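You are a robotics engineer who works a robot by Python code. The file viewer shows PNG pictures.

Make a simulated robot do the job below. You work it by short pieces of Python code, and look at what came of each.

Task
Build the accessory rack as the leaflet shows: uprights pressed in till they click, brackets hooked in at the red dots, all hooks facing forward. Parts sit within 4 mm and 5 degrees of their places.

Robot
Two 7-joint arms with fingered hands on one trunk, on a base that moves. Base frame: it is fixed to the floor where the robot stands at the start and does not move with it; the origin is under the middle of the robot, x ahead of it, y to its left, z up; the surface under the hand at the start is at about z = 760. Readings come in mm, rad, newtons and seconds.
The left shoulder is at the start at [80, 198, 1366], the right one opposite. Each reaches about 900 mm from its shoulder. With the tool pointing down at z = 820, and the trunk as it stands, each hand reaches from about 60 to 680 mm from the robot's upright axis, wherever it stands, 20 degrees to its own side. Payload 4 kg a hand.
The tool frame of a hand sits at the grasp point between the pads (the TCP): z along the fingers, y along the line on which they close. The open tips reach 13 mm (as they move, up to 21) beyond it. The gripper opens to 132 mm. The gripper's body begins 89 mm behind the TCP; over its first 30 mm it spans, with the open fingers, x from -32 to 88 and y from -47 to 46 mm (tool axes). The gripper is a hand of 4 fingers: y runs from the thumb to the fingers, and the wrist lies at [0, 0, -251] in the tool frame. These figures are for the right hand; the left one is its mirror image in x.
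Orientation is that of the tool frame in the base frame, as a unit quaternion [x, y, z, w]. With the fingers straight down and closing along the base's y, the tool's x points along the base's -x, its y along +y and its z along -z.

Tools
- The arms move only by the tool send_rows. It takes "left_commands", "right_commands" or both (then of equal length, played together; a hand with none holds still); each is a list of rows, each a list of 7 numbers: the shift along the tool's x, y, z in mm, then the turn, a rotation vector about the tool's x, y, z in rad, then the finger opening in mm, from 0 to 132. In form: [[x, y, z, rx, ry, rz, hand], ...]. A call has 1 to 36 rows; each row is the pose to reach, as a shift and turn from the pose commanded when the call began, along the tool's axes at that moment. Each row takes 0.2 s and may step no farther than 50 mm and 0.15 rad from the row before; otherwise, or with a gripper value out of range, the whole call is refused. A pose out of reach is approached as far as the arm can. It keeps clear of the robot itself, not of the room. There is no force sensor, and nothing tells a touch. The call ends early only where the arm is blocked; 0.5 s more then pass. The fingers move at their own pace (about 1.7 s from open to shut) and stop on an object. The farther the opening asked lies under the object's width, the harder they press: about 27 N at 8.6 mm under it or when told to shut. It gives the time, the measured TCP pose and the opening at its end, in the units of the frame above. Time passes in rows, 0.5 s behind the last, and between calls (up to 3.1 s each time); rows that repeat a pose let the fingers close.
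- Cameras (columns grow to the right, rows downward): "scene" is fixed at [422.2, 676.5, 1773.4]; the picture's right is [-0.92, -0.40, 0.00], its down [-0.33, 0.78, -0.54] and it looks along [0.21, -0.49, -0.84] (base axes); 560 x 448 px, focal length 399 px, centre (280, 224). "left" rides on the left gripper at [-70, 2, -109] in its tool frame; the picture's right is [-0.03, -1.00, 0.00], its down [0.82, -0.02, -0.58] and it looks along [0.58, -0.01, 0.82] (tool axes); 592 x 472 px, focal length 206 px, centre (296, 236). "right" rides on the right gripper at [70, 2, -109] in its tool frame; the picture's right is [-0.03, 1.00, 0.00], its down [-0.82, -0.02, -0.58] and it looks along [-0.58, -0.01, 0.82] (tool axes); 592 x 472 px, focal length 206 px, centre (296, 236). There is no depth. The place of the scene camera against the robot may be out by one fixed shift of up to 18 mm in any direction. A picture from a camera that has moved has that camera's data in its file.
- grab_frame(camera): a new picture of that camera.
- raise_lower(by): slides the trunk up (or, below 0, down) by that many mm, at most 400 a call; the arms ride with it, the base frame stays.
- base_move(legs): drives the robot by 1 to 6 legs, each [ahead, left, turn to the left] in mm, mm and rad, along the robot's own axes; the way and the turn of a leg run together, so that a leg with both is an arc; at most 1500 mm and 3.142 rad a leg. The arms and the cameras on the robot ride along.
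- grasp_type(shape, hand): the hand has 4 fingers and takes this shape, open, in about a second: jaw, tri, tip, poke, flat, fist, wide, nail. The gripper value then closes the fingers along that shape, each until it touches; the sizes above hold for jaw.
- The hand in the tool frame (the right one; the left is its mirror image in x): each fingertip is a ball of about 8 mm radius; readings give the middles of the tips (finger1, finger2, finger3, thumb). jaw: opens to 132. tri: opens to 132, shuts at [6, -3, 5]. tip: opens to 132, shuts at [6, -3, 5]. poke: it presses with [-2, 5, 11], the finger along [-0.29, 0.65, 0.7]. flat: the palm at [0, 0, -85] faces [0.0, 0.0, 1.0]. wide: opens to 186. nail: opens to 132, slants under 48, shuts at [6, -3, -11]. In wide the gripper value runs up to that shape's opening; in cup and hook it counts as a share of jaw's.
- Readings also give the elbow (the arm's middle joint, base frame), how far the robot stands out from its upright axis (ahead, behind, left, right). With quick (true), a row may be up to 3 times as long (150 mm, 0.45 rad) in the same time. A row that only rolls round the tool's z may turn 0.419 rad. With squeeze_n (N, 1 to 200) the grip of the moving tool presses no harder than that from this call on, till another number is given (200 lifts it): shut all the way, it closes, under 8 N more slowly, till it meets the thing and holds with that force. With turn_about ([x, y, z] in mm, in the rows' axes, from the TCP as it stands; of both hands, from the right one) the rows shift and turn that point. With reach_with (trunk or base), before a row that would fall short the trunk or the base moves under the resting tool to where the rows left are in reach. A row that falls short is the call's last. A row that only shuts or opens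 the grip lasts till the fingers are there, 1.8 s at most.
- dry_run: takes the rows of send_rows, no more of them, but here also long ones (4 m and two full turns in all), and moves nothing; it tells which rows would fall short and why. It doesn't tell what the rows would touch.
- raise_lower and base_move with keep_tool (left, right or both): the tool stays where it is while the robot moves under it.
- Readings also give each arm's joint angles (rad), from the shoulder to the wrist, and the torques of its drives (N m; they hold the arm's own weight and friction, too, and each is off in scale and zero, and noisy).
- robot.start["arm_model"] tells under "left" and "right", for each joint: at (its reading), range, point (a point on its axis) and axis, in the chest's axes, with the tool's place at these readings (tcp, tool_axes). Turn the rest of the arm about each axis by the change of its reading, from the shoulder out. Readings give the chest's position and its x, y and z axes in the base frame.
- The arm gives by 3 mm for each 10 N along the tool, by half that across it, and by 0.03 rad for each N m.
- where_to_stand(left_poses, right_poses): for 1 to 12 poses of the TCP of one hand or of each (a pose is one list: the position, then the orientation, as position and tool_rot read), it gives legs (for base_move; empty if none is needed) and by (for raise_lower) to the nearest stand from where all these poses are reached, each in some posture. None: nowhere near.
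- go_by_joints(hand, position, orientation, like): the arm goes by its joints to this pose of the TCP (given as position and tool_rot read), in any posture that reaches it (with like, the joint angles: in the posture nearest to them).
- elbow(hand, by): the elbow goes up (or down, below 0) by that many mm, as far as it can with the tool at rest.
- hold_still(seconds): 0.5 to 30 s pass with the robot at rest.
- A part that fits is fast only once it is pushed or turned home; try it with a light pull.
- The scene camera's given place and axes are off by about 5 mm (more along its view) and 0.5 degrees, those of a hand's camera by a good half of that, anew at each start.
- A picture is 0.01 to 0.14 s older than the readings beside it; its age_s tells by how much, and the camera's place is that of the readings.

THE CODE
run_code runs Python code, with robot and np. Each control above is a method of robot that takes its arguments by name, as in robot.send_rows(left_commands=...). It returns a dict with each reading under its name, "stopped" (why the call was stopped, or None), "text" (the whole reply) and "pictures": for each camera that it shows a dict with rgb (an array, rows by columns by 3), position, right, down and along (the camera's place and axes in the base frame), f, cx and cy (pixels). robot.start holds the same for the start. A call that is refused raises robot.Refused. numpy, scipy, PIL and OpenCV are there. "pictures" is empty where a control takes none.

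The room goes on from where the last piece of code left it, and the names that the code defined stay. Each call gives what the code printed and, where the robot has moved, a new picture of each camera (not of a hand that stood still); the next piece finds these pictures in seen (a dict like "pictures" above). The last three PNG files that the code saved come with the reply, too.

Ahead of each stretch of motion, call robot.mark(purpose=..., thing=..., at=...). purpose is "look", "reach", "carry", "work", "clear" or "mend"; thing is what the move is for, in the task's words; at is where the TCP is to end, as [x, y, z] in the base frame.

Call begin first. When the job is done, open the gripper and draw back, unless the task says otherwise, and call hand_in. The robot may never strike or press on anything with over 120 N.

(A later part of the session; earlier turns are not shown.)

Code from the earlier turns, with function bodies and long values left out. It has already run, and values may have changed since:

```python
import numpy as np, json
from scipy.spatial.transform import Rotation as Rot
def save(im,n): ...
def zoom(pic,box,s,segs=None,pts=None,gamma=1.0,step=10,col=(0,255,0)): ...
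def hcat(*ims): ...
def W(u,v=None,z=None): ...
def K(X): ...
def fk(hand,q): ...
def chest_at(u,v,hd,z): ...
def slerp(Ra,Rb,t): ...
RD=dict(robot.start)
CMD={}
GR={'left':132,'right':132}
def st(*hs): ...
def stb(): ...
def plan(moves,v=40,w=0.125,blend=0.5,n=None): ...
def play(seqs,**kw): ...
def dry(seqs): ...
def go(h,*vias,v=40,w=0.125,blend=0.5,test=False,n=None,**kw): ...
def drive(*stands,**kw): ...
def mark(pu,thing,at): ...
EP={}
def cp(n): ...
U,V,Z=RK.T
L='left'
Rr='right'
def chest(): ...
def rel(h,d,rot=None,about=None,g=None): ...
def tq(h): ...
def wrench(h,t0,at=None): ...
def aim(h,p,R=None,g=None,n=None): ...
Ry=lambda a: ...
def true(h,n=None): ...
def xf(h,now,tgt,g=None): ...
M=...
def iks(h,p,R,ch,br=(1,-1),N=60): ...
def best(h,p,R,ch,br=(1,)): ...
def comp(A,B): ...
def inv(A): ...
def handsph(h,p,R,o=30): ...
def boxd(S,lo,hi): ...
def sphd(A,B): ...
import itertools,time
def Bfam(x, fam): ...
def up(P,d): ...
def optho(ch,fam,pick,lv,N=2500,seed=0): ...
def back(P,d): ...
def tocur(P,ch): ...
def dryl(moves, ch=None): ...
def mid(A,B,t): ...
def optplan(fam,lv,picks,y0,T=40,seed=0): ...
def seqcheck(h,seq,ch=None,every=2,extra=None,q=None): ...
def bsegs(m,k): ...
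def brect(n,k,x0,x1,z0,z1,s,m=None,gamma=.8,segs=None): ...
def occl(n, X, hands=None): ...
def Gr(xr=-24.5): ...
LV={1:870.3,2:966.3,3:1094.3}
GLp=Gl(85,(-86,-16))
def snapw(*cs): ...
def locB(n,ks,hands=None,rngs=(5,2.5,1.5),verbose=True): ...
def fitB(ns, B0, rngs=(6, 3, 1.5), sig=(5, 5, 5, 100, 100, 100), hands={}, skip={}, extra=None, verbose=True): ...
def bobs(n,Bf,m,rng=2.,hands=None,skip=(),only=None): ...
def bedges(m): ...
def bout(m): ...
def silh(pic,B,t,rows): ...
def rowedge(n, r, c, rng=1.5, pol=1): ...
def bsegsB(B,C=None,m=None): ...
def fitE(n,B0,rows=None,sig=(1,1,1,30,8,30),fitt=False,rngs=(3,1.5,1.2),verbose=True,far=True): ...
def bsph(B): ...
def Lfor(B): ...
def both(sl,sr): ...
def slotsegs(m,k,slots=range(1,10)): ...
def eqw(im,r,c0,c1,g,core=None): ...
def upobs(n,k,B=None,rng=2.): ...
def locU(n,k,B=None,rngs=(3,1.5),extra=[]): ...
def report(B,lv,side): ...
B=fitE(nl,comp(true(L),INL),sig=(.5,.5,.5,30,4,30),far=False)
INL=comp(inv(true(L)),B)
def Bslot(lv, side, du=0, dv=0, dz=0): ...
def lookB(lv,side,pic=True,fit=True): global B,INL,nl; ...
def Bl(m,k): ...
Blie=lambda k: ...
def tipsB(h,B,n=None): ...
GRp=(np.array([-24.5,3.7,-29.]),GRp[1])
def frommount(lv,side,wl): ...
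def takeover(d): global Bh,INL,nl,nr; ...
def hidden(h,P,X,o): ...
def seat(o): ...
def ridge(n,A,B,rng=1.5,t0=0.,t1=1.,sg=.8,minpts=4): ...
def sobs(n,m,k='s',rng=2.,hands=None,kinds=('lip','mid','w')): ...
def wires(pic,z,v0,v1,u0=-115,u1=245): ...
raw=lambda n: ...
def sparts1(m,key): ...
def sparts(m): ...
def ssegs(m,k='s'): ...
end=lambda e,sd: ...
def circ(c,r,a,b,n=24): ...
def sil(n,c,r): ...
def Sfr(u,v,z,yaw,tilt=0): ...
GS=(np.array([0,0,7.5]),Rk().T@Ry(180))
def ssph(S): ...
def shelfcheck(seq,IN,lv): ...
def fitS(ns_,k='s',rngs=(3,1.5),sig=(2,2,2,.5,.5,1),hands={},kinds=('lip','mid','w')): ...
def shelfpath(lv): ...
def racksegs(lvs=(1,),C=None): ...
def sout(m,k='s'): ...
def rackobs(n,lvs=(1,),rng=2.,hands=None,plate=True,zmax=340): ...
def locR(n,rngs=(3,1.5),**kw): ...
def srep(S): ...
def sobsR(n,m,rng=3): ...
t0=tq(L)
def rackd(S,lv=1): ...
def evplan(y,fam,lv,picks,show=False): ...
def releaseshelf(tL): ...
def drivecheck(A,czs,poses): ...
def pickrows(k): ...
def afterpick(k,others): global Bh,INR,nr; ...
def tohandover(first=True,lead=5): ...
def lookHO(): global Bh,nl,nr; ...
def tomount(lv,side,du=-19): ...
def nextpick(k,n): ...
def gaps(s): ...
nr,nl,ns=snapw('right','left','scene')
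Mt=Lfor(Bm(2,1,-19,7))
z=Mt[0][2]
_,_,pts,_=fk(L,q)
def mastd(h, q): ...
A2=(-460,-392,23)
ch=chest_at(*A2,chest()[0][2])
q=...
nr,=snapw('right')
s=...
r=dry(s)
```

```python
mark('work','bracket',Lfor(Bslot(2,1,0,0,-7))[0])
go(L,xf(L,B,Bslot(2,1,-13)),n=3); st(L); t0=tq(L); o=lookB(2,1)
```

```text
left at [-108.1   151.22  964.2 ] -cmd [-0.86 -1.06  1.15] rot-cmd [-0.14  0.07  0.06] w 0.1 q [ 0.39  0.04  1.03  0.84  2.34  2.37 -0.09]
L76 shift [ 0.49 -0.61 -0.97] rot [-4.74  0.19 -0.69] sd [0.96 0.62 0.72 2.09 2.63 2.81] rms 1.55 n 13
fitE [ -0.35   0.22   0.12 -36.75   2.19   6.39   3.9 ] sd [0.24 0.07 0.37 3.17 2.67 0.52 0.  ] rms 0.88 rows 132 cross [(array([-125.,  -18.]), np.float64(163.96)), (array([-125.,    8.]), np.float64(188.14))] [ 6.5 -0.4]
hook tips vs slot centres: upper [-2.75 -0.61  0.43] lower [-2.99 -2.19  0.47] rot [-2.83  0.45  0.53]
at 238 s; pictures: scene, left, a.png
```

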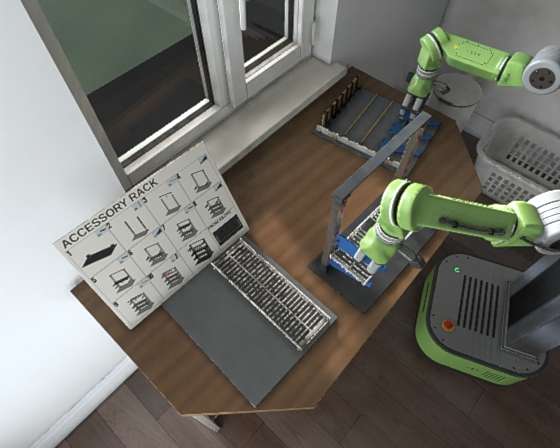

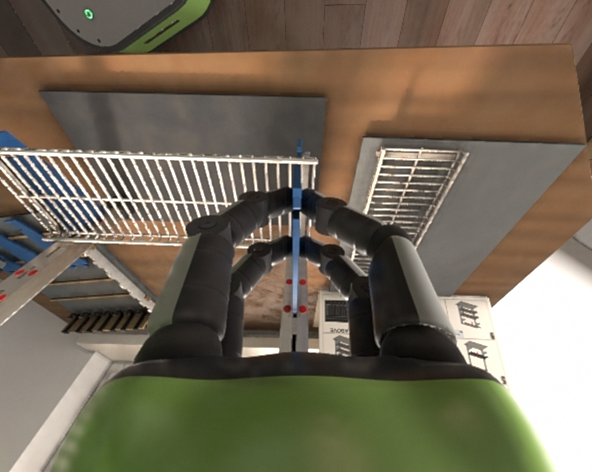

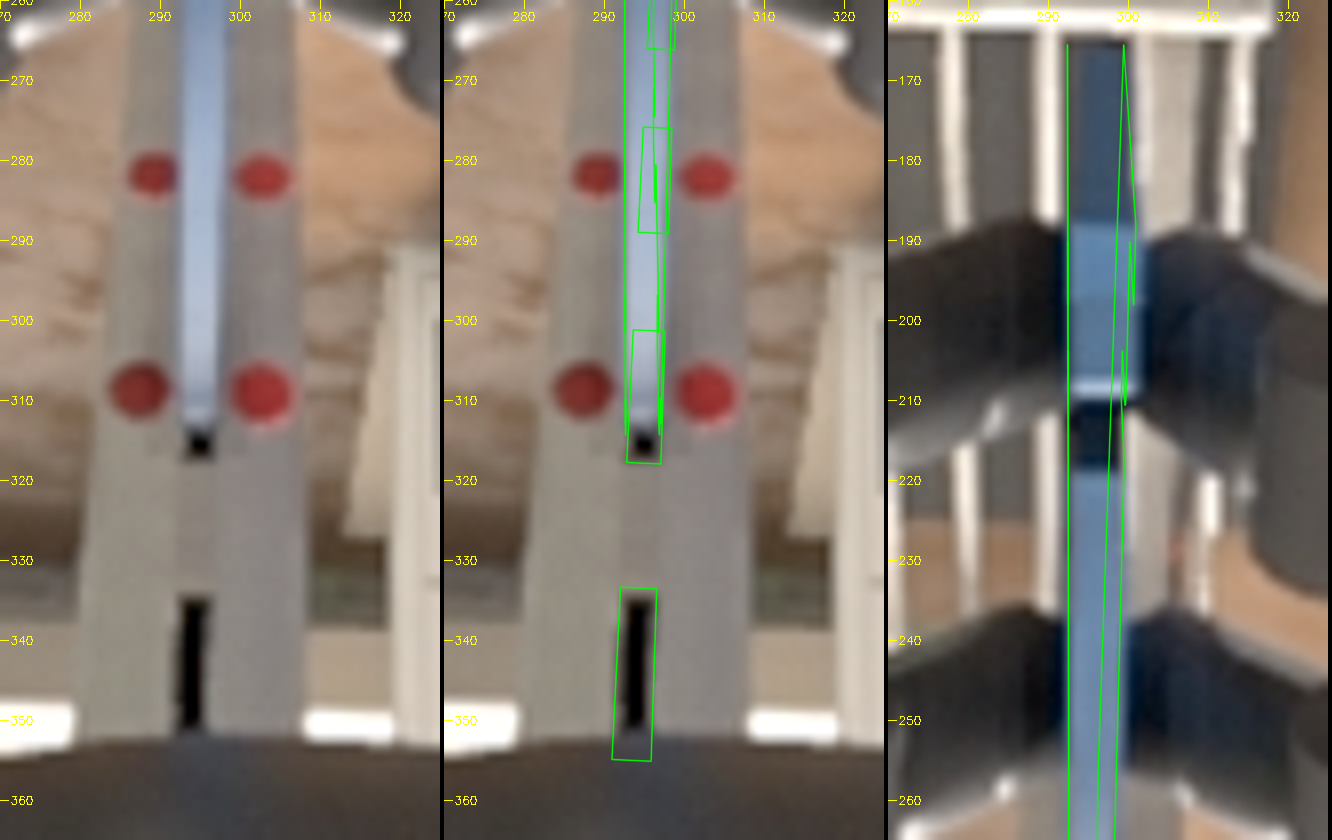

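```python
save(hcat(*[zoom(cp(n),(280,155,315,260),9,gamma=.75) for n in('L73','L74','L75','L76')]),'a.png')
print(RD['left_fingertips'])
```

```text
[[-18.6, 6.4, 3.8], [18.1, 6.8, 3.9], [17.7, -6.1, 5.4], [-17.7, -6.1, 3.2]]
at 238 s; pictures: a.png
```

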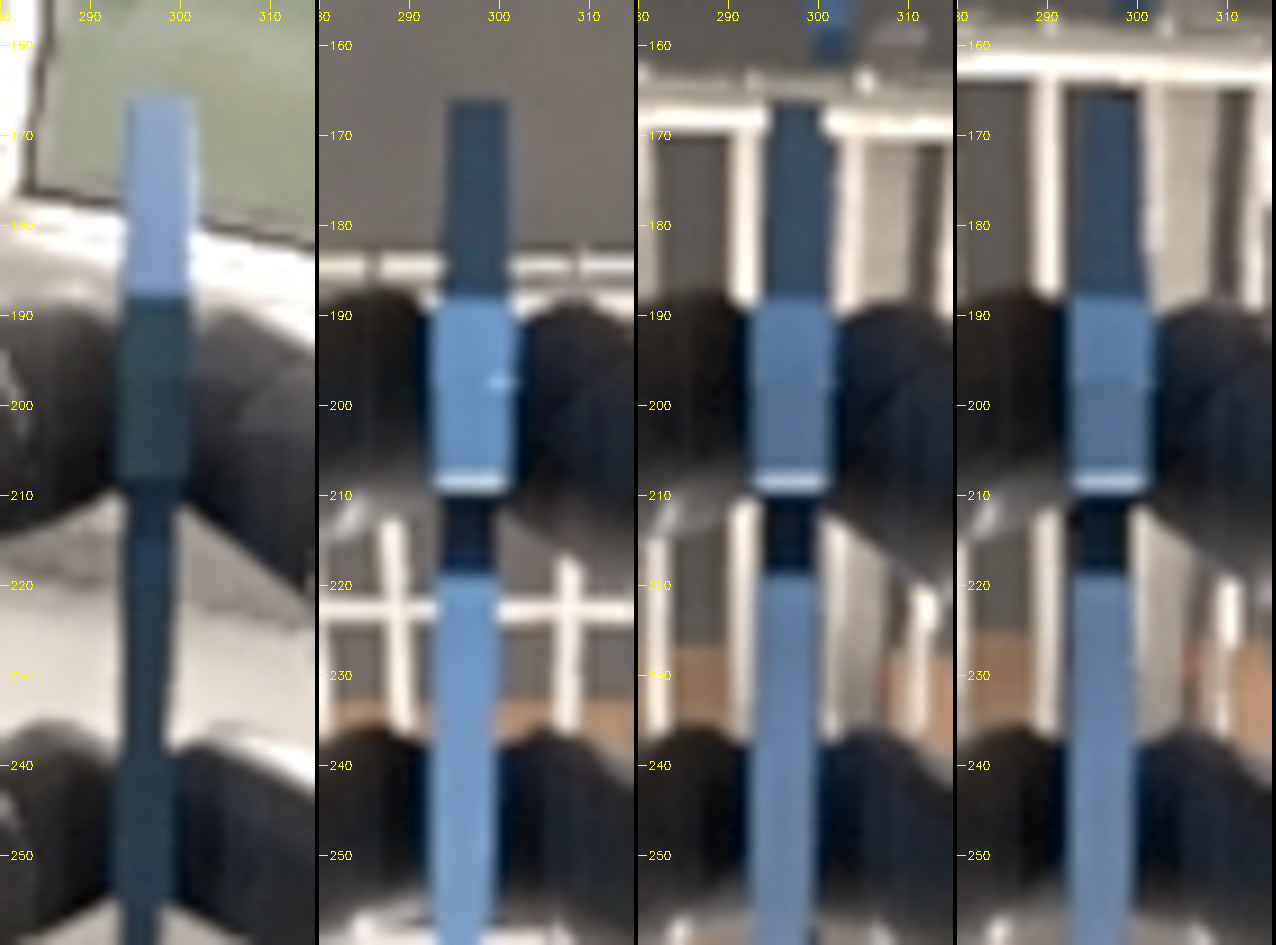

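```python
INL0=comp(inv(true(L,'L75')),comp(true(L,'L75'),INL))
G=(np.array([-86.59,.31,-9.96]),Rot.from_rotvec(np.radians([-1.94,-.63,-.47])).as_matrix()@GLp[1])
B=fitE('L74',comp(true(L,'L74'),inv(G)),sig=(.4,.5,.4,20,3,20),far=False); INL=comp(inv(true(L,'L74')),B); G=inv(INL); print(G[0],np.degrees(Rot.from_matrix(G[1]@GLp[1].T).as_rotvec()))
B=comp(true(L),INL); o=report(B,2,1)
def lookB(lv,side,fit='yaw'):
    global B,INL,nl
    nl,=snapw('left'); k='q' if side>0 else 'r'
    prev=lookB.prev; EP[nl]=EP[prev].copy() if prev else np.zeros(6); lookB.prev=nl
    locU(nl,k,1); B=comp(true(L),INL)
    if fit=='all': B=fitE(nl,B,sig=(.4,.5,.4,20,3,20),far=False)
    if fit=='yaw': B=fitE(nl,B,rows=np.r_[np.arange(193.5,207),np.arange(239.5,254),np.arange(262.5,309)],sig=(.05,.8,.05,2,.5,10),far=False,rngs=(2,1.2))
    INL=comp(inv(true(L)),B); o=report(B,lv,side)
    save(hcat(zoom(cp(nl),(270,260,325,365),7,gamma=.7),zoom(cp(nl),(270,260,325,365),7,slotsegs(M,k)+bsegsB(B),gamma=.7),zoom(cp(nl),(270,160,325,265),7,bsegsB(B),gamma=.7)),'a.png')
    return o
lookB.prev=nl; o=lookB(2,1)
```

```text
fitE [  0.15   0.36   0.12 -24.22   0.68   4.07   3.9 ] sd [0.2  0.05 0.36 3.53 2.46 0.48 0.  ] rms 0.33 rows 143 cross [(array([-125.,  -18.]), np.float64(166.01)), (array([-125.,    8.]), np.float64(188.25))] [-0. -0.]
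[-86.73   0.54 -10.13] [-0.55 -0.66 -0.71]
hook tips vs slot centres: upper [-2.36 -0.86  0.3 ] lower [-2.53 -1.6   0.31] rot [-1.33  0.3   0.1 ]
L77 shift [ 0.27 -0.88 -0.77] rot [-1.68  0.47 -0.88] sd [0.96 0.62 0.72 1.92 2.63 2.81] rms 1.68 n 14
fitE [-0.02  0.21 -0.01  0.07 -0.06  1.77  3.9 ] sd [0.05 0.06 0.05 1.96 0.48 0.68 0.  ] rms 0.68 rows 76 cross [(array([-125.,  -18.]), np.float64(164.14)), (array([-125.,    8.]), np.float64(188.17))] [7.3 0.1]
hook tips vs slot centres: upper [-2.64 -0.61  0.43] lower [-2.81 -1.26  0.44] rot [-1.15  0.32  0.19]
at 238 s; pictures: a.png
```

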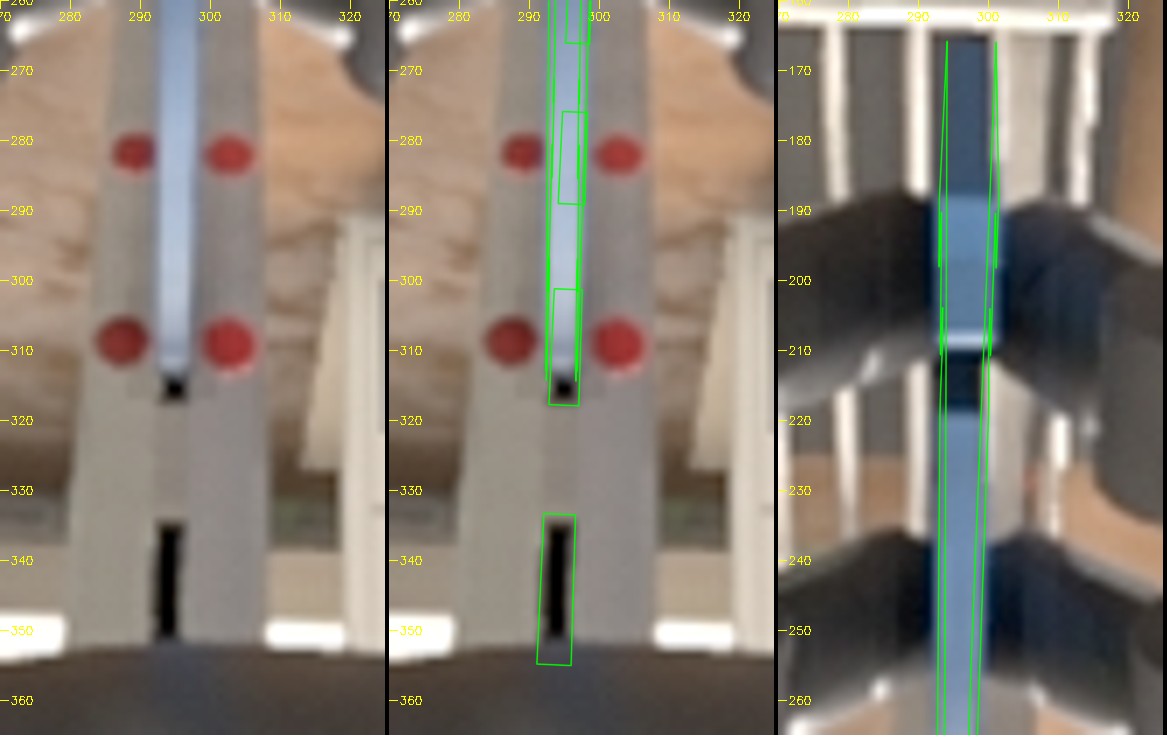

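```python
go(L,xf(L,B,Bslot(2,1,-11.8,0,0)),n=2); st(L); print(wrench(L,t0)); o=lookB(2,1)
```

```text
left at [-106.48  153.2   963.1 ] -cmd [-1.07 -0.01  1.02] rot-cmd [ 0.07 -0.08  0.1 ] w 0.1 q [ 0.38  0.03  1.02  0.87  2.35  2.34 -0.07]
(array([-0.13, -0.18, -0.02]), array([ 0.12, -0.13,  0.1 ]))
L78 shift [ 0.84 -2.02 -1.54] rot [ 1.45  0.19 -1.6 ] sd [0.95 0.62 0.71 2.   2.66 2.82] rms 1.77 n 13
fitE [ 0.02  0.08  0.01 -0.03  0.06  0.81  3.9 ] sd [0.05 0.06 0.05 1.96 0.48 0.68 0.  ] rms 0.37 rows 76 cross [(array([-125.,  -18.]), np.float64(166.26)), (array([-125.,    8.]), np.float64(188.27))] [-1.1 -0.1]
hook tips vs slot centres: upper [-0.48  0.3  -0.59] lower [-0.33  0.51 -0.59] rot [ 0.39 -0.27  0.12]
at 238 s; pictures: scene, a.png
```

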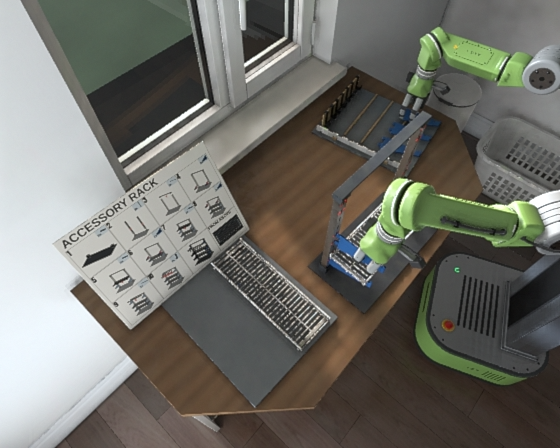

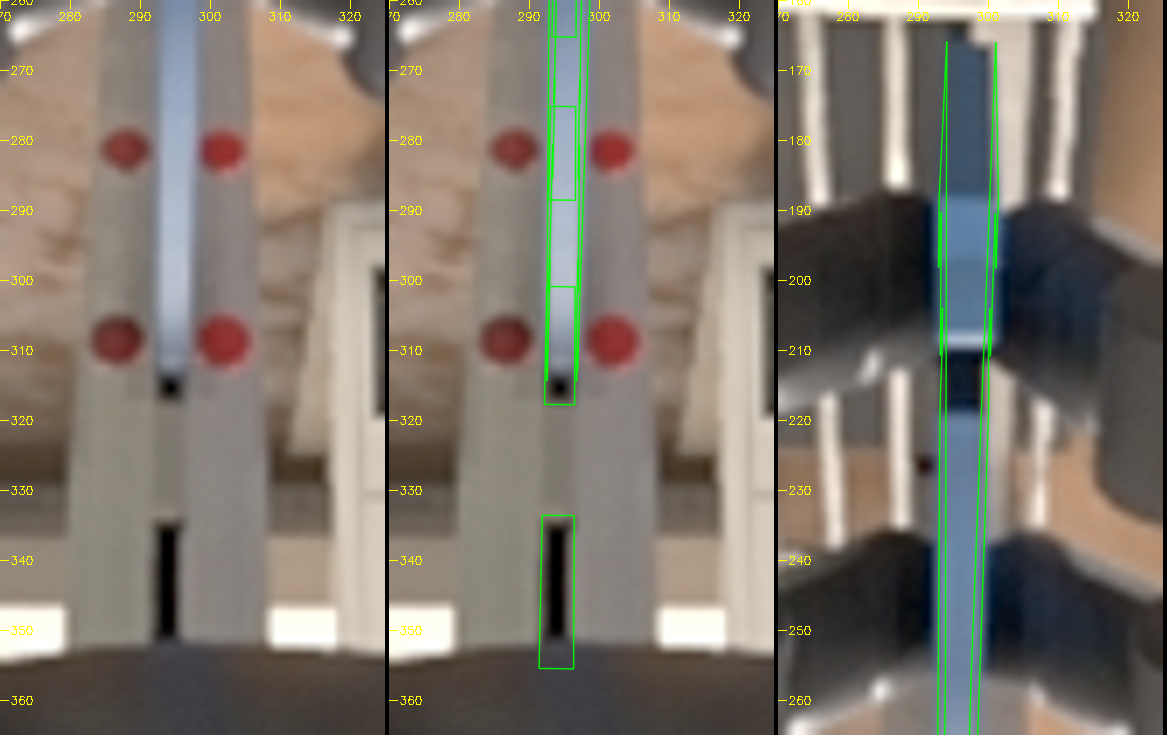

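```python
go(L,rel(L,[5.5,-.35,.3]),n=3); st(L); print(wrench(L,t0)); o=lookB(2,1)
```

```text
left at [-99.79 151.49 963.7 ] -cmd [ 0.12 -1.37  1.32] rot-cmd [ 0.07 -0.09  0.07] w 0.1 q [ 0.37  0.05  1.01  0.86  2.35  2.34 -0.06]
(array([ 0.14, -0.69,  0.88]), array([0.14, 0.27, 0.11]))
L79 shift [ 0.23 -0.81 -0.27] rot [-8.37 -0.15 -0.63] sd [0.92 0.6  0.68 2.03 2.65 2.82] rms 1.66 n 13
fitE [-0.02  0.32 -0.01 -0.01 -0.12  2.12  3.9 ] sd [0.05 0.06 0.05 1.97 0.49 0.73 0.  ] rms 0.52 rows 73 cross [(array([-125.,  -18.]), np.float64(165.9)), (array([-125.,    8.]), np.float64(187.87))] [0.2 1.2]
hook tips vs slot centres: upper [4.81 0.07 1.53] lower [ 4.97 -0.05  1.54] rot [-0.21 -0.29  0.25]
at 239 s; pictures: scene, left, a.png
```

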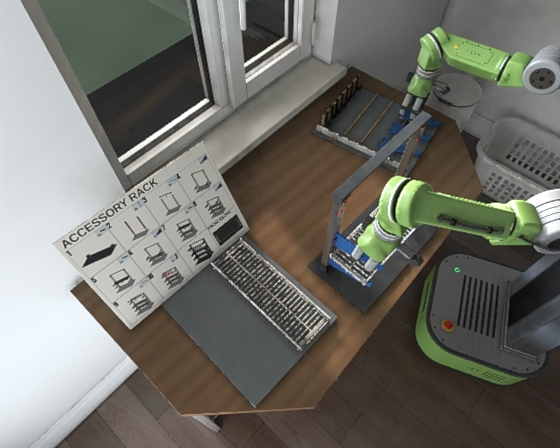

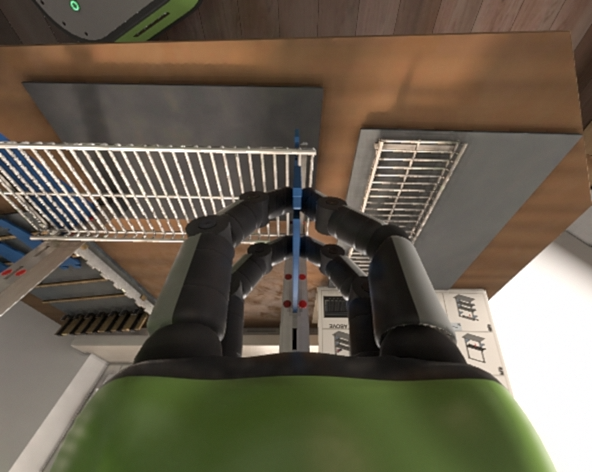

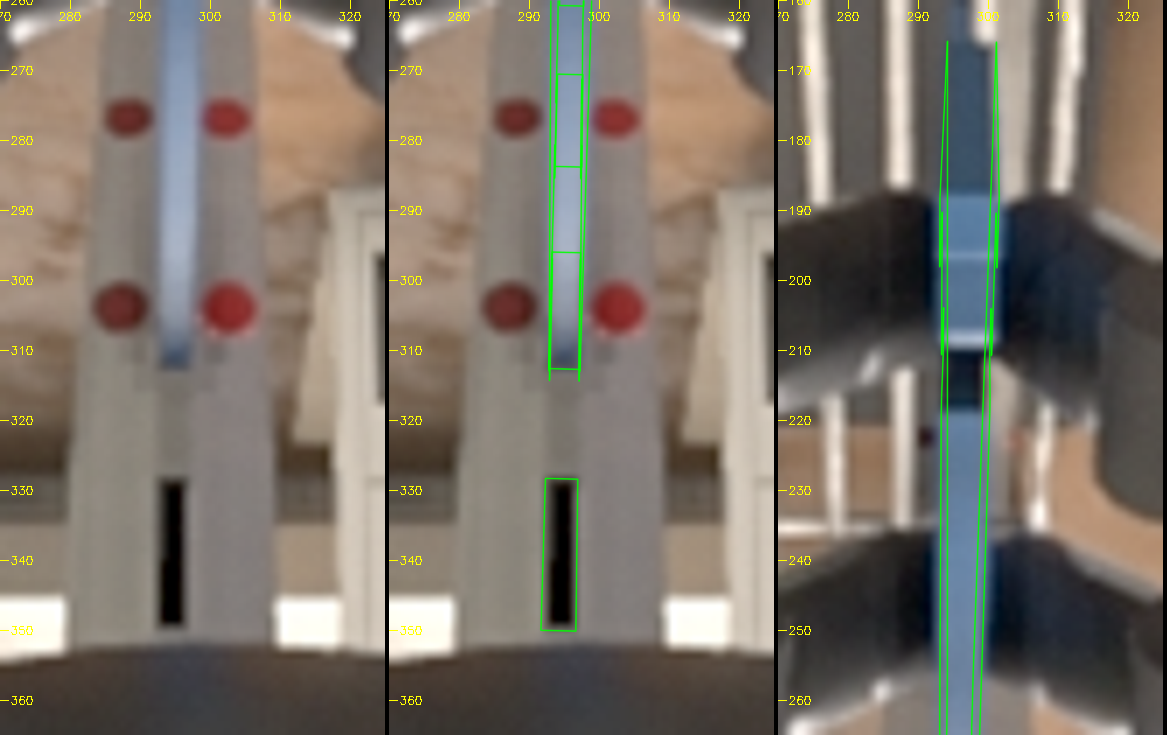

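```python
def seat(o):
    du=11.6-o[0][0]+2.3; dz=-8.2-o[0][2]-1.8
    pts=[[du*.45,0,0],[du*.9,0,-.3],[du,0,-.5],[du,0,dz*.22],[du-.4,0,dz*.55],[du-.8,0,dz*.88],[du-1.5,0,dz],[du-2.5,0,dz],[du-5.8,0,dz+.5]]
    play({L:[(*rel(L,d)[:2],0) for d in pts]}); st(L); print(wrench(L,t0))
seat(o); o=lookB(2,1)
```

```text
left at [-93.63 151.82 953.9 ] -cmd [ 2.99 -1.04  2.55] rot-cmd [ 0.1  -0.2  -0.04] w 0.1 q [ 0.37  0.07  0.96  0.87  2.38  2.29 -0.02]
(array([-4.38, -2.3 , -1.5 ]), array([0.43, 0.11, 0.01]))
L80 shift [ 0.2  -1.28 -0.29] rot [-1.61  0.03 -1.2 ] sd [0.87 0.58 0.62 2.04 2.68 2.84] rms 1.62 n 13
fitE [-0.    0.56 -0.   -0.23 -0.07  4.37  3.9 ] sd [0.05 0.06 0.05 1.97 0.49 0.7  0.  ] rms 0.43 rows 74 cross [(array([-125.,  -18.]), np.float64(166.1)), (array([-125.,    8.]), np.float64(187.9))] [-0.7  1. ]
hook tips vs slot centres: upper [11.22  0.48 -7.86] lower [11.44  0.64 -7.86] rot [ 0.28 -0.4   0.39]
at 241 s; pictures: scene, left, a.png
```

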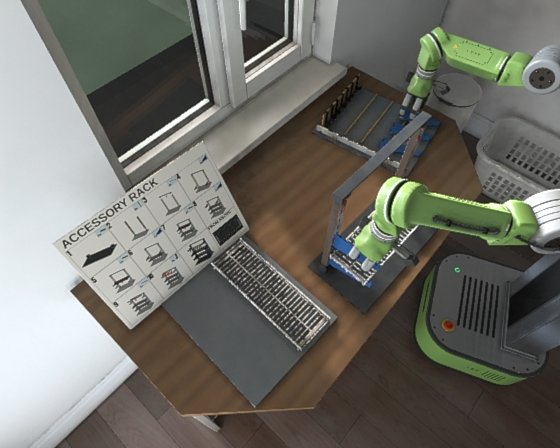

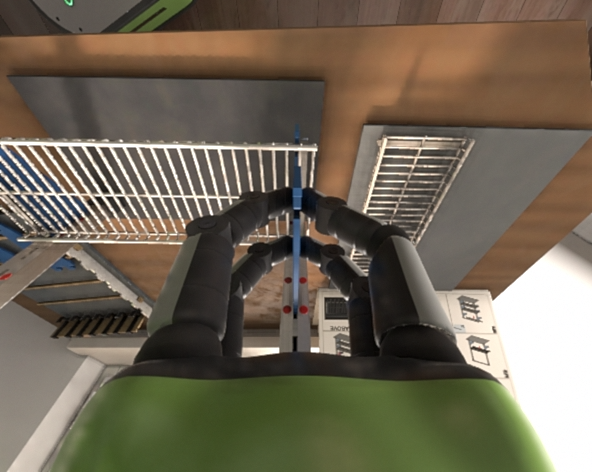

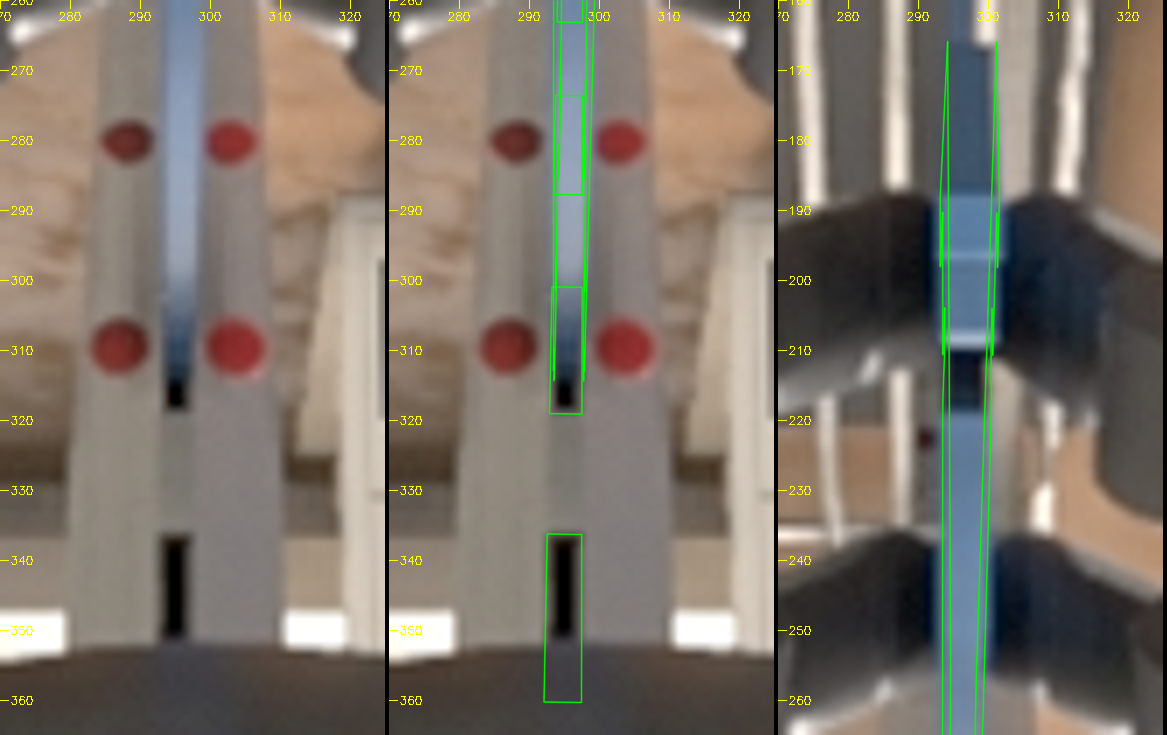

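```python
xho=np.array([228,-346,1013,-79,-10,-6.]); HO=Bfam(xho,'a'); PL=comp(HO,GLp); WL=back(PL,70)
def frommount(lv,side,wl,uu=-86):
    a=CMD[L]; p=a[0]+U*2.5; z=K(p)[2]
    first=[(p,a[1],24)]*3
    CMD[L]=(p,a[1]); g=GR[L]; GR[L]=24
    v=[(p+Z*43,a[1])]
    if side>0: v+=[(W(uu,60,z+46),a[1]),(W(uu,-90,z+50),slerp(a[1],wl[1],.08))]
    v+=[(W(-95,-190,z+58),slerp(a[1],wl[1],.25)),(W(-45,-268,max(z+62,wl[0][2]-5)),slerp(a[1],wl[1],.6)),(*wl,21)]
    s=plan({L:v})[L]; CMD[L]=a; GR[L]=g
    return first+s
nr,=snapw('right'); locB(nr,['b1','b2','b3']); print(tipsB(Rr,Blie('b3')).round(1))
sl=frommount(2,1,WL); s=both(sl,pickrows('b3')); r=dry(s); seqcheck(L,s[L],every=2)
print([round(mastd(L,best(L,*P[:2],chest())[0])) for P in s[L]])
print([round(boxd(handsph(L,*r_[:2],r_[2]),[-133,148,912],[-7,152,973])) for r_ in sl[:9]])
print([round(sphd(handsph(Rr,*r_[:2],64),handsph(L,*l_[:2],22))) for l_,r_ in zip(s[L],s[Rr])][-8:])
```

```text
R37 shift [ 1.2  -0.87  0.82] rot [2.71 1.86 1.38] sd [0.24 0.18 0.13 1.14 1.6  0.42] rms 0.72 n 37
[[-40.5  22.7 -69.1]
 [ -4.9  20.6 -69.3]
 [ -5.3  22.3  13.1]
 [-41.   22.4  13.4]]
26 rows: every row is in reach
left fingertips at the last pose, as now bent (base frame): [[480.0, -283.0, 1014.0], [472.0, -318.0, 1018.0], [475.0, -317.0, 1031.0], [483.0, -281.0, 1026.0]]
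right fingertips at the last pose, as now bent (base frame): [[419.0, -438.0, 776.0], [455.0, -444.0, 775.0], [441.0, -525.0, 776.0], [405.0, -519.0, 776.0]]
1 [-94. 153. 951.] [ 0.37  0.09  0.91  0.9   2.37  2.31 -0.03] m 0.49 frame 41 low 936
3 [-94. 153. 951.] [ 0.37  0.09  0.91  0.9   2.37  2.31 -0.03] m 0.49 frame 41 low 936
5 [-93. 145. 991.] [ 0.35  0.05  1.08  0.83  2.29  2.42 -0.09] m 0.44 frame 41 low 976
7 [-88.  71. 997.] [ 0.22 -0.16  1.2   0.97  2.21  2.51 -0.03] m 0.35 frame 36 low 982
9 [-86.  -7. 999.] [ 0.04 -0.35  1.25  1.19  2.17  2.53  0.08] m 0.33 frame 38 low 983
11 [ -87.  -85. 1002.] [-0.18 -0.48  1.2   1.43  2.11  2.52  0.23] m 0.35 frame 45 low 984
13 [ -92. -161. 1007.] [-0.49 -0.65  1.2   1.59  2.1   2.3   0.5 ] m 0.46 frame 51 low 985
15 [ -82. -210. 1011.] [-0.74 -0.51  0.87  1.84  1.94  2.24  0.55] m 0.62 frame 47 low 985
17 [ -62. -239. 1014.] [-0.9  -0.48  0.77  1.85  1.91  2.    0.66] m 0.67 frame 59 low 985
19 [ -28. -265. 1017.] [-0.98 -0.36  0.57  1.87  1.89  1.76  0.72] m 0.70 frame 62 low 976
21 [  23. -286. 1019.] [-0.97 -0.31  0.56  1.71  1.93  1.41  0.81] m 0.85 frame 82 low 976
23 [  86. -303. 1021.] [-0.9  -0.18  0.49  1.53  1.96  1.05  0.88] m 0.91 frame 72 low 974
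25 [ 137. -317. 1022.] [-0.84 -0.1   0.51  1.3   1.91  0.74  1.  ] m 0.96 frame 66 low 970
26 [ 143. -319. 1022.] [-0.83 -0.17  0.71  1.11  1.84  0.67  1.1 ] m 0.95 frame 67 low 969
[104, 104, 104, 99, 96, 70, 52, 22, 17, 31, 49, 75, 107, 124, 137, 141, 157, 166, 152, 150, 144, 133, 120, 122, 103, 111]
[7, 7, 7, 7, 10, 16, 43, 77, 114]
[230, 208, 185, 161, 140, 122, 114, 111]
at 241 s; pictures: scene
```

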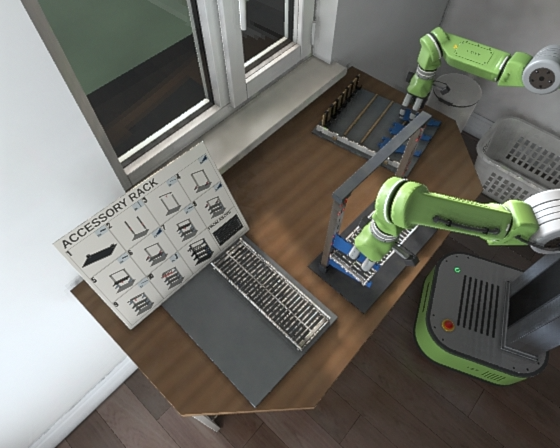

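```python
WL=back(PL,115); sl=frommount(2,1,(WL[0]+V*15,WL[1])); s=both(sl,pickrows('b3')); r=dry(s); seqcheck(L,s[L][-7:],every=2)
if 'every row is in reach' in r['text']:
    mark('reach','bracket',s[Rr][-1][0]); play(s,squeeze_n=7); st(L); afterpick('b3',['b2','b1']); s=tohandover(); r=dry(s)
```

```text
26 rows: every row is in reach
left fingertips at the last pose, as now bent (base frame): [[442.0, -258.0, 1021.0], [434.0, -292.0, 1025.0], [437.0, -292.0, 1038.0], [445.0, -256.0, 1034.0]]
right fingertips at the last pose, as now bent (base frame): [[419.0, -438.0, 776.0], [455.0, -444.0, 775.0], [441.0, -525.0, 776.0], [405.0, -519.0, 776.0]]
1 [ -15. -274. 1025.] [-0.99 -0.43  0.68  1.77  1.9   1.6   0.77] m 0.73 frame 69 low 983
3 [  31. -289. 1027.] [-0.96 -0.39  0.67  1.62  1.93  1.25  0.85] m 0.76 frame 87 low 983
5 [  80. -302. 1029.] [-0.89 -0.32  0.65  1.45  1.92  0.89  0.94] m 0.83 frame 66 low 978
7 [  99. -308. 1030.] [-0.86 -0.16  0.39  1.55  1.94  0.77  0.91] m 0.85 frame 57 low 966
left at [  98.93 -307.62 1031.3 ] -cmd [-0.19  0.22  1.72] rot-cmd [0.08 0.1  0.22] w 21.2 q [-0.86 -0.25  0.56  1.44  1.91  0.76  0.95]
right at [ 166.38 -506.01  781.1 ] -cmd [ 3.48 -1.28 -0.44] rot-cmd [ 0.01 -0.14  0.12] w 48.9 q [0.33 0.19 0.61 0.64 2.61 1.72 0.94]
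[[18.4, 24.9, 4.8], [-18.2, 35.6, 5.1], [-17.7, -33.3, 4.7], [18.9, -33.3, 5.9]]
R38 shift [ 0.38 -0.39  2.08] rot [-1.27 -0.64  6.  ] sd [0.41 0.37 0.61 3.05 2.89 1.76] rms 0.79 n 14
[[-43.    1.6 -54.1]
 [ -6.5   1.5 -65.1]
 [ -6.4   2.2   3.8]
 [-43.    0.7   4.1]]
fitB [-0.   1.1 -2.1  0.7 -4.2 -1.7] sd [0.07 0.16 0.09 2.88 1.15 2.51] rms 0.64 n 14
[[-43.2   0.3 -51.8]
 [ -6.8   0.3 -63. ]
 [ -6.3   1.    5.9]
 [-42.9  -0.5   6.4]]
hand gap [135, 134, 133, 132, 130, 123, 103, 82, 64, 50, 37, 35, 46, 45, 51, 64, 45, 28, 16, 11, 10, 9, 8]
23 rows: every row is in reach
left fingertips at the last pose, as now bent (base frame): [[546.0, -301.0, 991.0], [538.0, -336.0, 996.0], [544.0, -333.0, 1031.0], [553.0, -298.0, 1027.0]]
right fingertips at the last pose, as now bent (base frame): [[575.0, -367.0, 1008.0], [580.0, -404.0, 1010.0], [514.0, -394.0, 1022.0], [519.0, -358.0, 1018.0]]
at 248 s; pictures: scene, right, left, a.png
```

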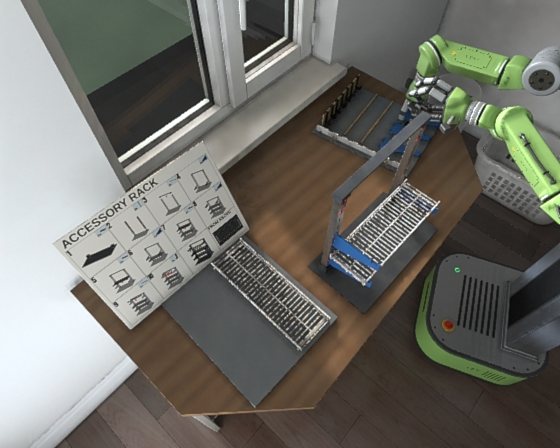

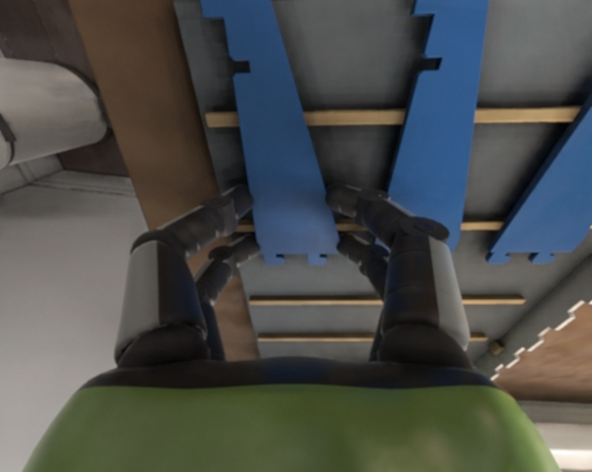

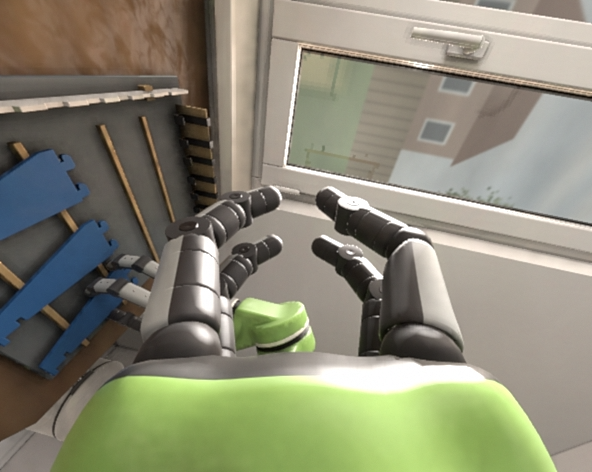

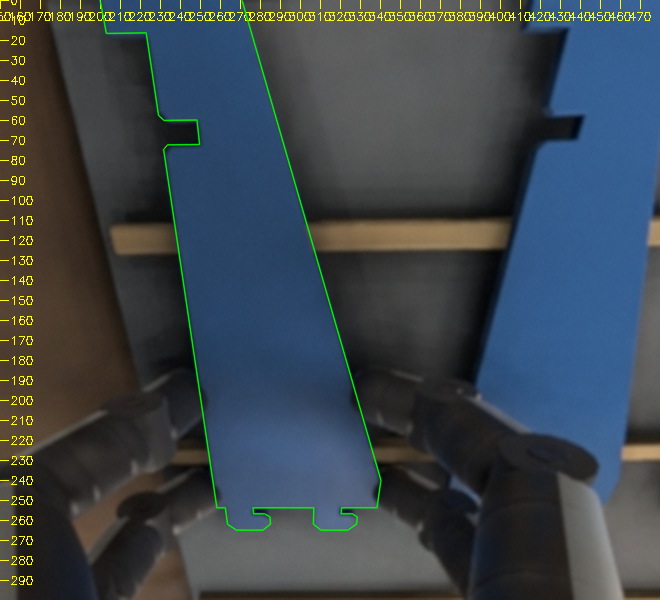

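```python
mark('carry','bracket',s[Rr][-1][0]); play(s); d=lookHO()
```

```text
left at [ 211.44 -312.89 1011.8 ] -cmd [-0.62 -0.79  1.03] rot-cmd [0.08 0.1  0.22] w 21.2 q [-0.76  0.18  0.38  1.06  1.85  0.58  1.13]
right at [ 241.31 -368.52 1022.  ] -cmd [0.5  0.3  2.29] rot-cmd [-0.03 -0.29  0.02] w 48.6 q [0.06 1.02 0.27 0.39 2.14 2.4  2.35]
[[18.4, 24.9, 4.8], [-18.2, 35.6, 5.1], [-17.7, -33.3, 4.7], [18.9, -33.3, 5.9]]
fitB [ 0.5 -0.8  0.2  4.8 -3.4  0.2] sd [0.34 0.41 0.12 8.02 1.86 4.95] rms 0.67 n 7
fitE [  1.61   0.54  -0.12 -11.79  -0.26  17.9    3.9 ] sd [0.47 0.3  1.2  5.14 3.92 2.63 0.  ] rms 0.45 rows 51 cross [(array([-125.,  -18.]), np.float64(166.87)), (array([-125.,    8.]), np.float64(187.81))] [-0.  0.]
tips mean: right cam [-86.2  -0.6 -14.3] left cam [-87.8   0.6 -14.2]
shift [ 0.5 -0.6 -1.8]
at 254 s; pictures: scene, right, left, a.png
```

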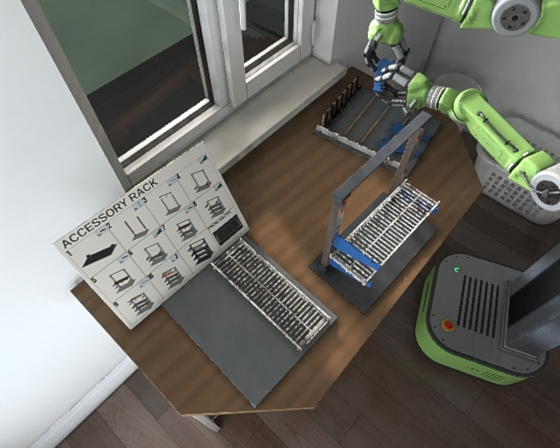

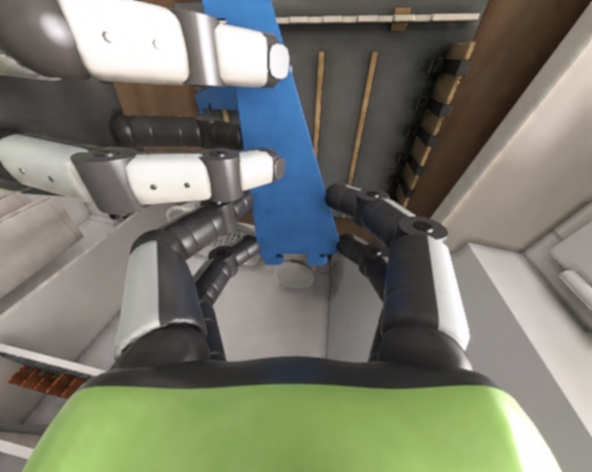

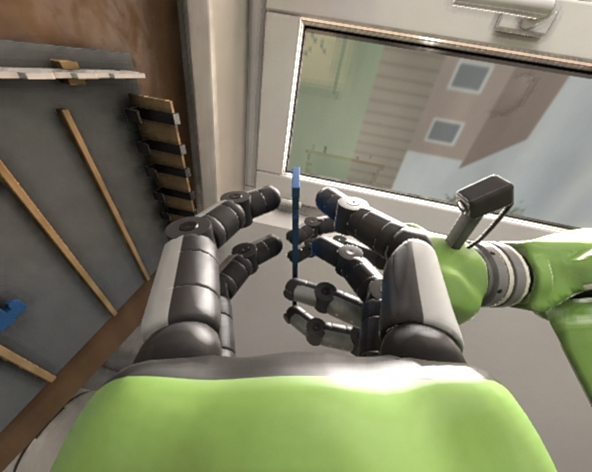

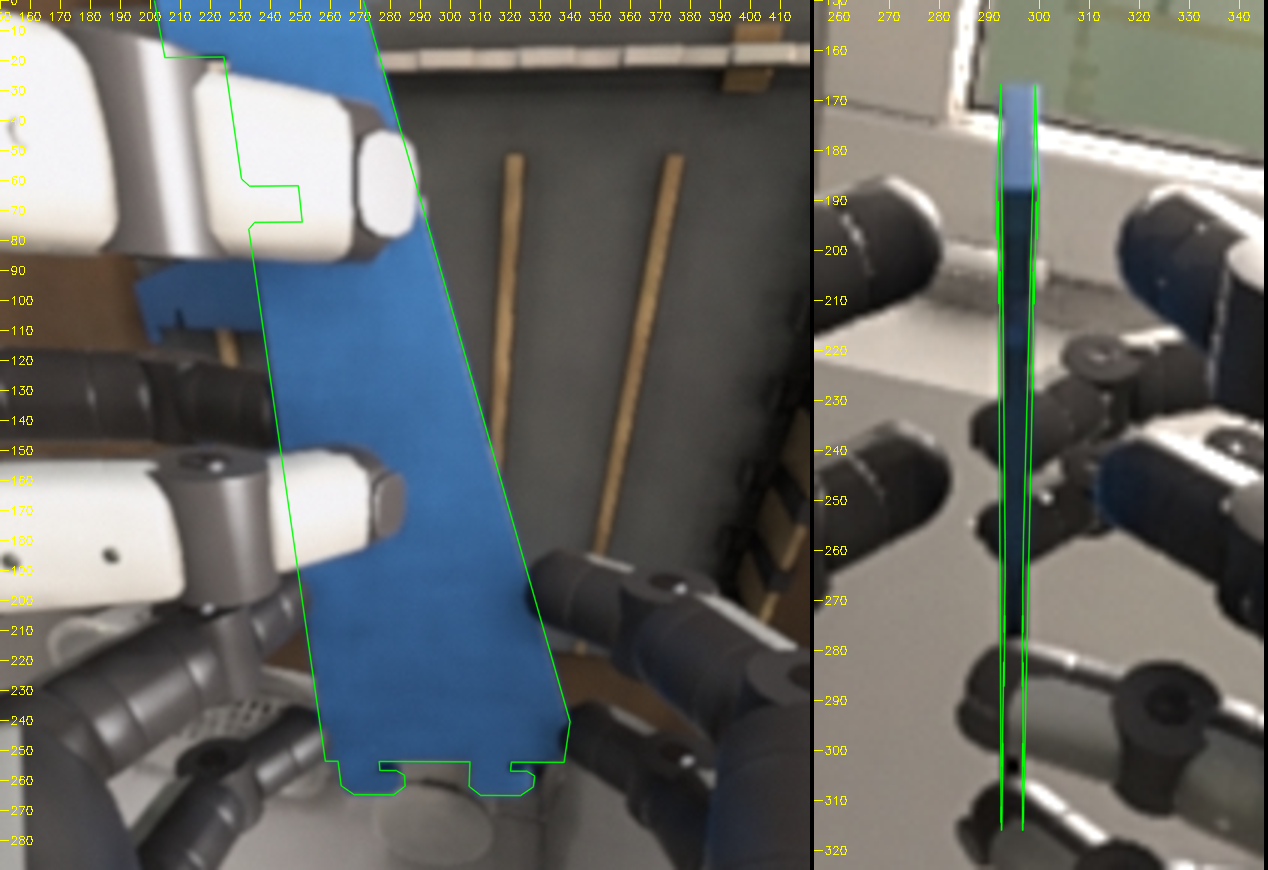

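```python
takeover([0,-.6,-.4])
def shelfpath(lv):
    zt=LV[lv]-.8+4
    return [Sfr(0,314,zt+10,10),Sfr(-85,275,zt+30,48),Sfr(-112,170,zt+32,82),Sfr(-104,50,zt+31,90),Sfr(-71,0,zt+20,90,-1)]
out=[]
for u,v,hd in itertools.product((-460,-480,-500,-520,-540),(-60,-20,20,60),(-10,0,10,20)):
    m1=min(best(L,W(65,313,z),Ry(180),chest_at(u,v,hd,1365))[1] for z in(784,850)); ch=chest_at(u,v,hd,1427)
    rs_=[best(L,*comp(S,GS),ch) for S in shelfpath(2)]
    if m1>0 and min(r_[1] for r_ in rs_)>0: out.append((round(min(m1,min(r_[1] for r_ in rs_)),2),round(m1,2),u,v,hd,[round(float(r_[1]),2) for r_ in rs_],min(round(mastd(L,r_[0])) for r_ in rs_)))
out.sort(reverse=True); [print(o) for o in out[:14]]
```

```text
[[-18.1, 6.3, 4.7], [17.7, 7.1, 5.0], [17.5, -7.2, 4.1], [-19.1, -6.7, 5.1]]
left at [ 211.35 -312.92 1012.1 ] -cmd [-1.02 -0.81  1.99] rot-cmd [-0.14 -0.09 -0.09] w 0.0 q [-0.76  0.18  0.38  1.06  1.86  0.57  1.14]
right at [ 246.91 -366.06 1048.5 ] -cmd [ 1.79 -1.28  1.42] rot-cmd [-0.03 -0.29  0.02] w 67.4 q [0.06 1.08 0.28 0.35 2.11 2.44 2.32]
fitB [ -0.3   2.4   2.8   9.6 -15.8  11.8] sd [ 0.18  0.43  0.1  13.16  2.26  9.32] rms 0.75 n 12
[[-103.6   -7.1  -16.3]
 [ -67.9   -8.3  -14.1]
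 [ -68.     6.   -13.5]
 [-104.5    5.9  -17. ]]
fitE [ 2.22  1.39 -1.16 22.87  4.66 19.53  3.9 ] sd [0.3  0.05 0.49 4.48 3.59 0.51 0.  ] rms 0.52 rows 141 cross [(array([-125.,  -18.]), np.float64(167.85)), (array([-125.,    8.]), np.float64(188.71)), (array([ 8., -3.]), np.float64(316.6))] [-0.4 -0.3  1.2]
[-88.03   0.11  -9.72] [-1.3   0.72 -1.13]
(np.float64(0.3), np.float64(0.31), -460, -60, 0, [0.49, 0.3, 0.3, 0.3, 0.34], 1)
(np.float64(0.3), np.float64(0.31), -480, -20, 0, [0.5, 0.3, 0.3, 0.3, 0.33], -7)
(np.float64(0.3), np.float64(0.31), -500, 20, -10, [0.43, 0.3, 0.3, 0.3, 0.3], -4)
(np.float64(0.3), np.float64(0.31), -500, -20, -10, [0.48, 0.3, 0.3, 0.3, 0.33], -14)
(np.float64(0.3), np.float64(0.31), -520, 20, -10, [0.5, 0.3, 0.3, 0.3, 0.33], 5)
(np.float64(0.29), np.float64(0.31), -460, 20, 10, [0.51, 0.3, 0.3, 0.3, 0.29], 28)
(np.float64(0.29), np.float64(0.31), -460, -20, 0, [0.43, 0.3, 0.29, 0.3, 0.33], -16)
(np.float64(0.29), np.float64(0.31), -480, 20, 0, [0.46, 0.3, 0.3, 0.3, 0.29], -6)
(np.float64(0.29), np.float64(0.29), -500, -60, -10, [0.54, 0.3, 0.3, 0.3, 0.34], -28)
(np.float64(0.27), np.float64(0.27), -460, -20, 10, [0.54, 0.3, 0.3, 0.3, 0.33], 10)
(np.float64(0.27), np.float64(0.27), -460, -60, 10, [0.54, 0.3, 0.3, 0.3, 0.37], -2)
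(np.float64(0.27), np.float64(0.27), -480, 20, 10, [0.54, 0.3, 0.3, 0.31, 0.31], 28)
(np.float64(0.27), np.float64(0.27), -480, -60, 0, [0.54, 0.3, 0.3, 0.3, 0.37], 3)
(np.float64(0.27), np.float64(0.27), -500, 20, 0, [0.54, 0.3, 0.3, 0.3, 0.31], -2)
at 259 s; pictures: scene, right, left, a.png
```

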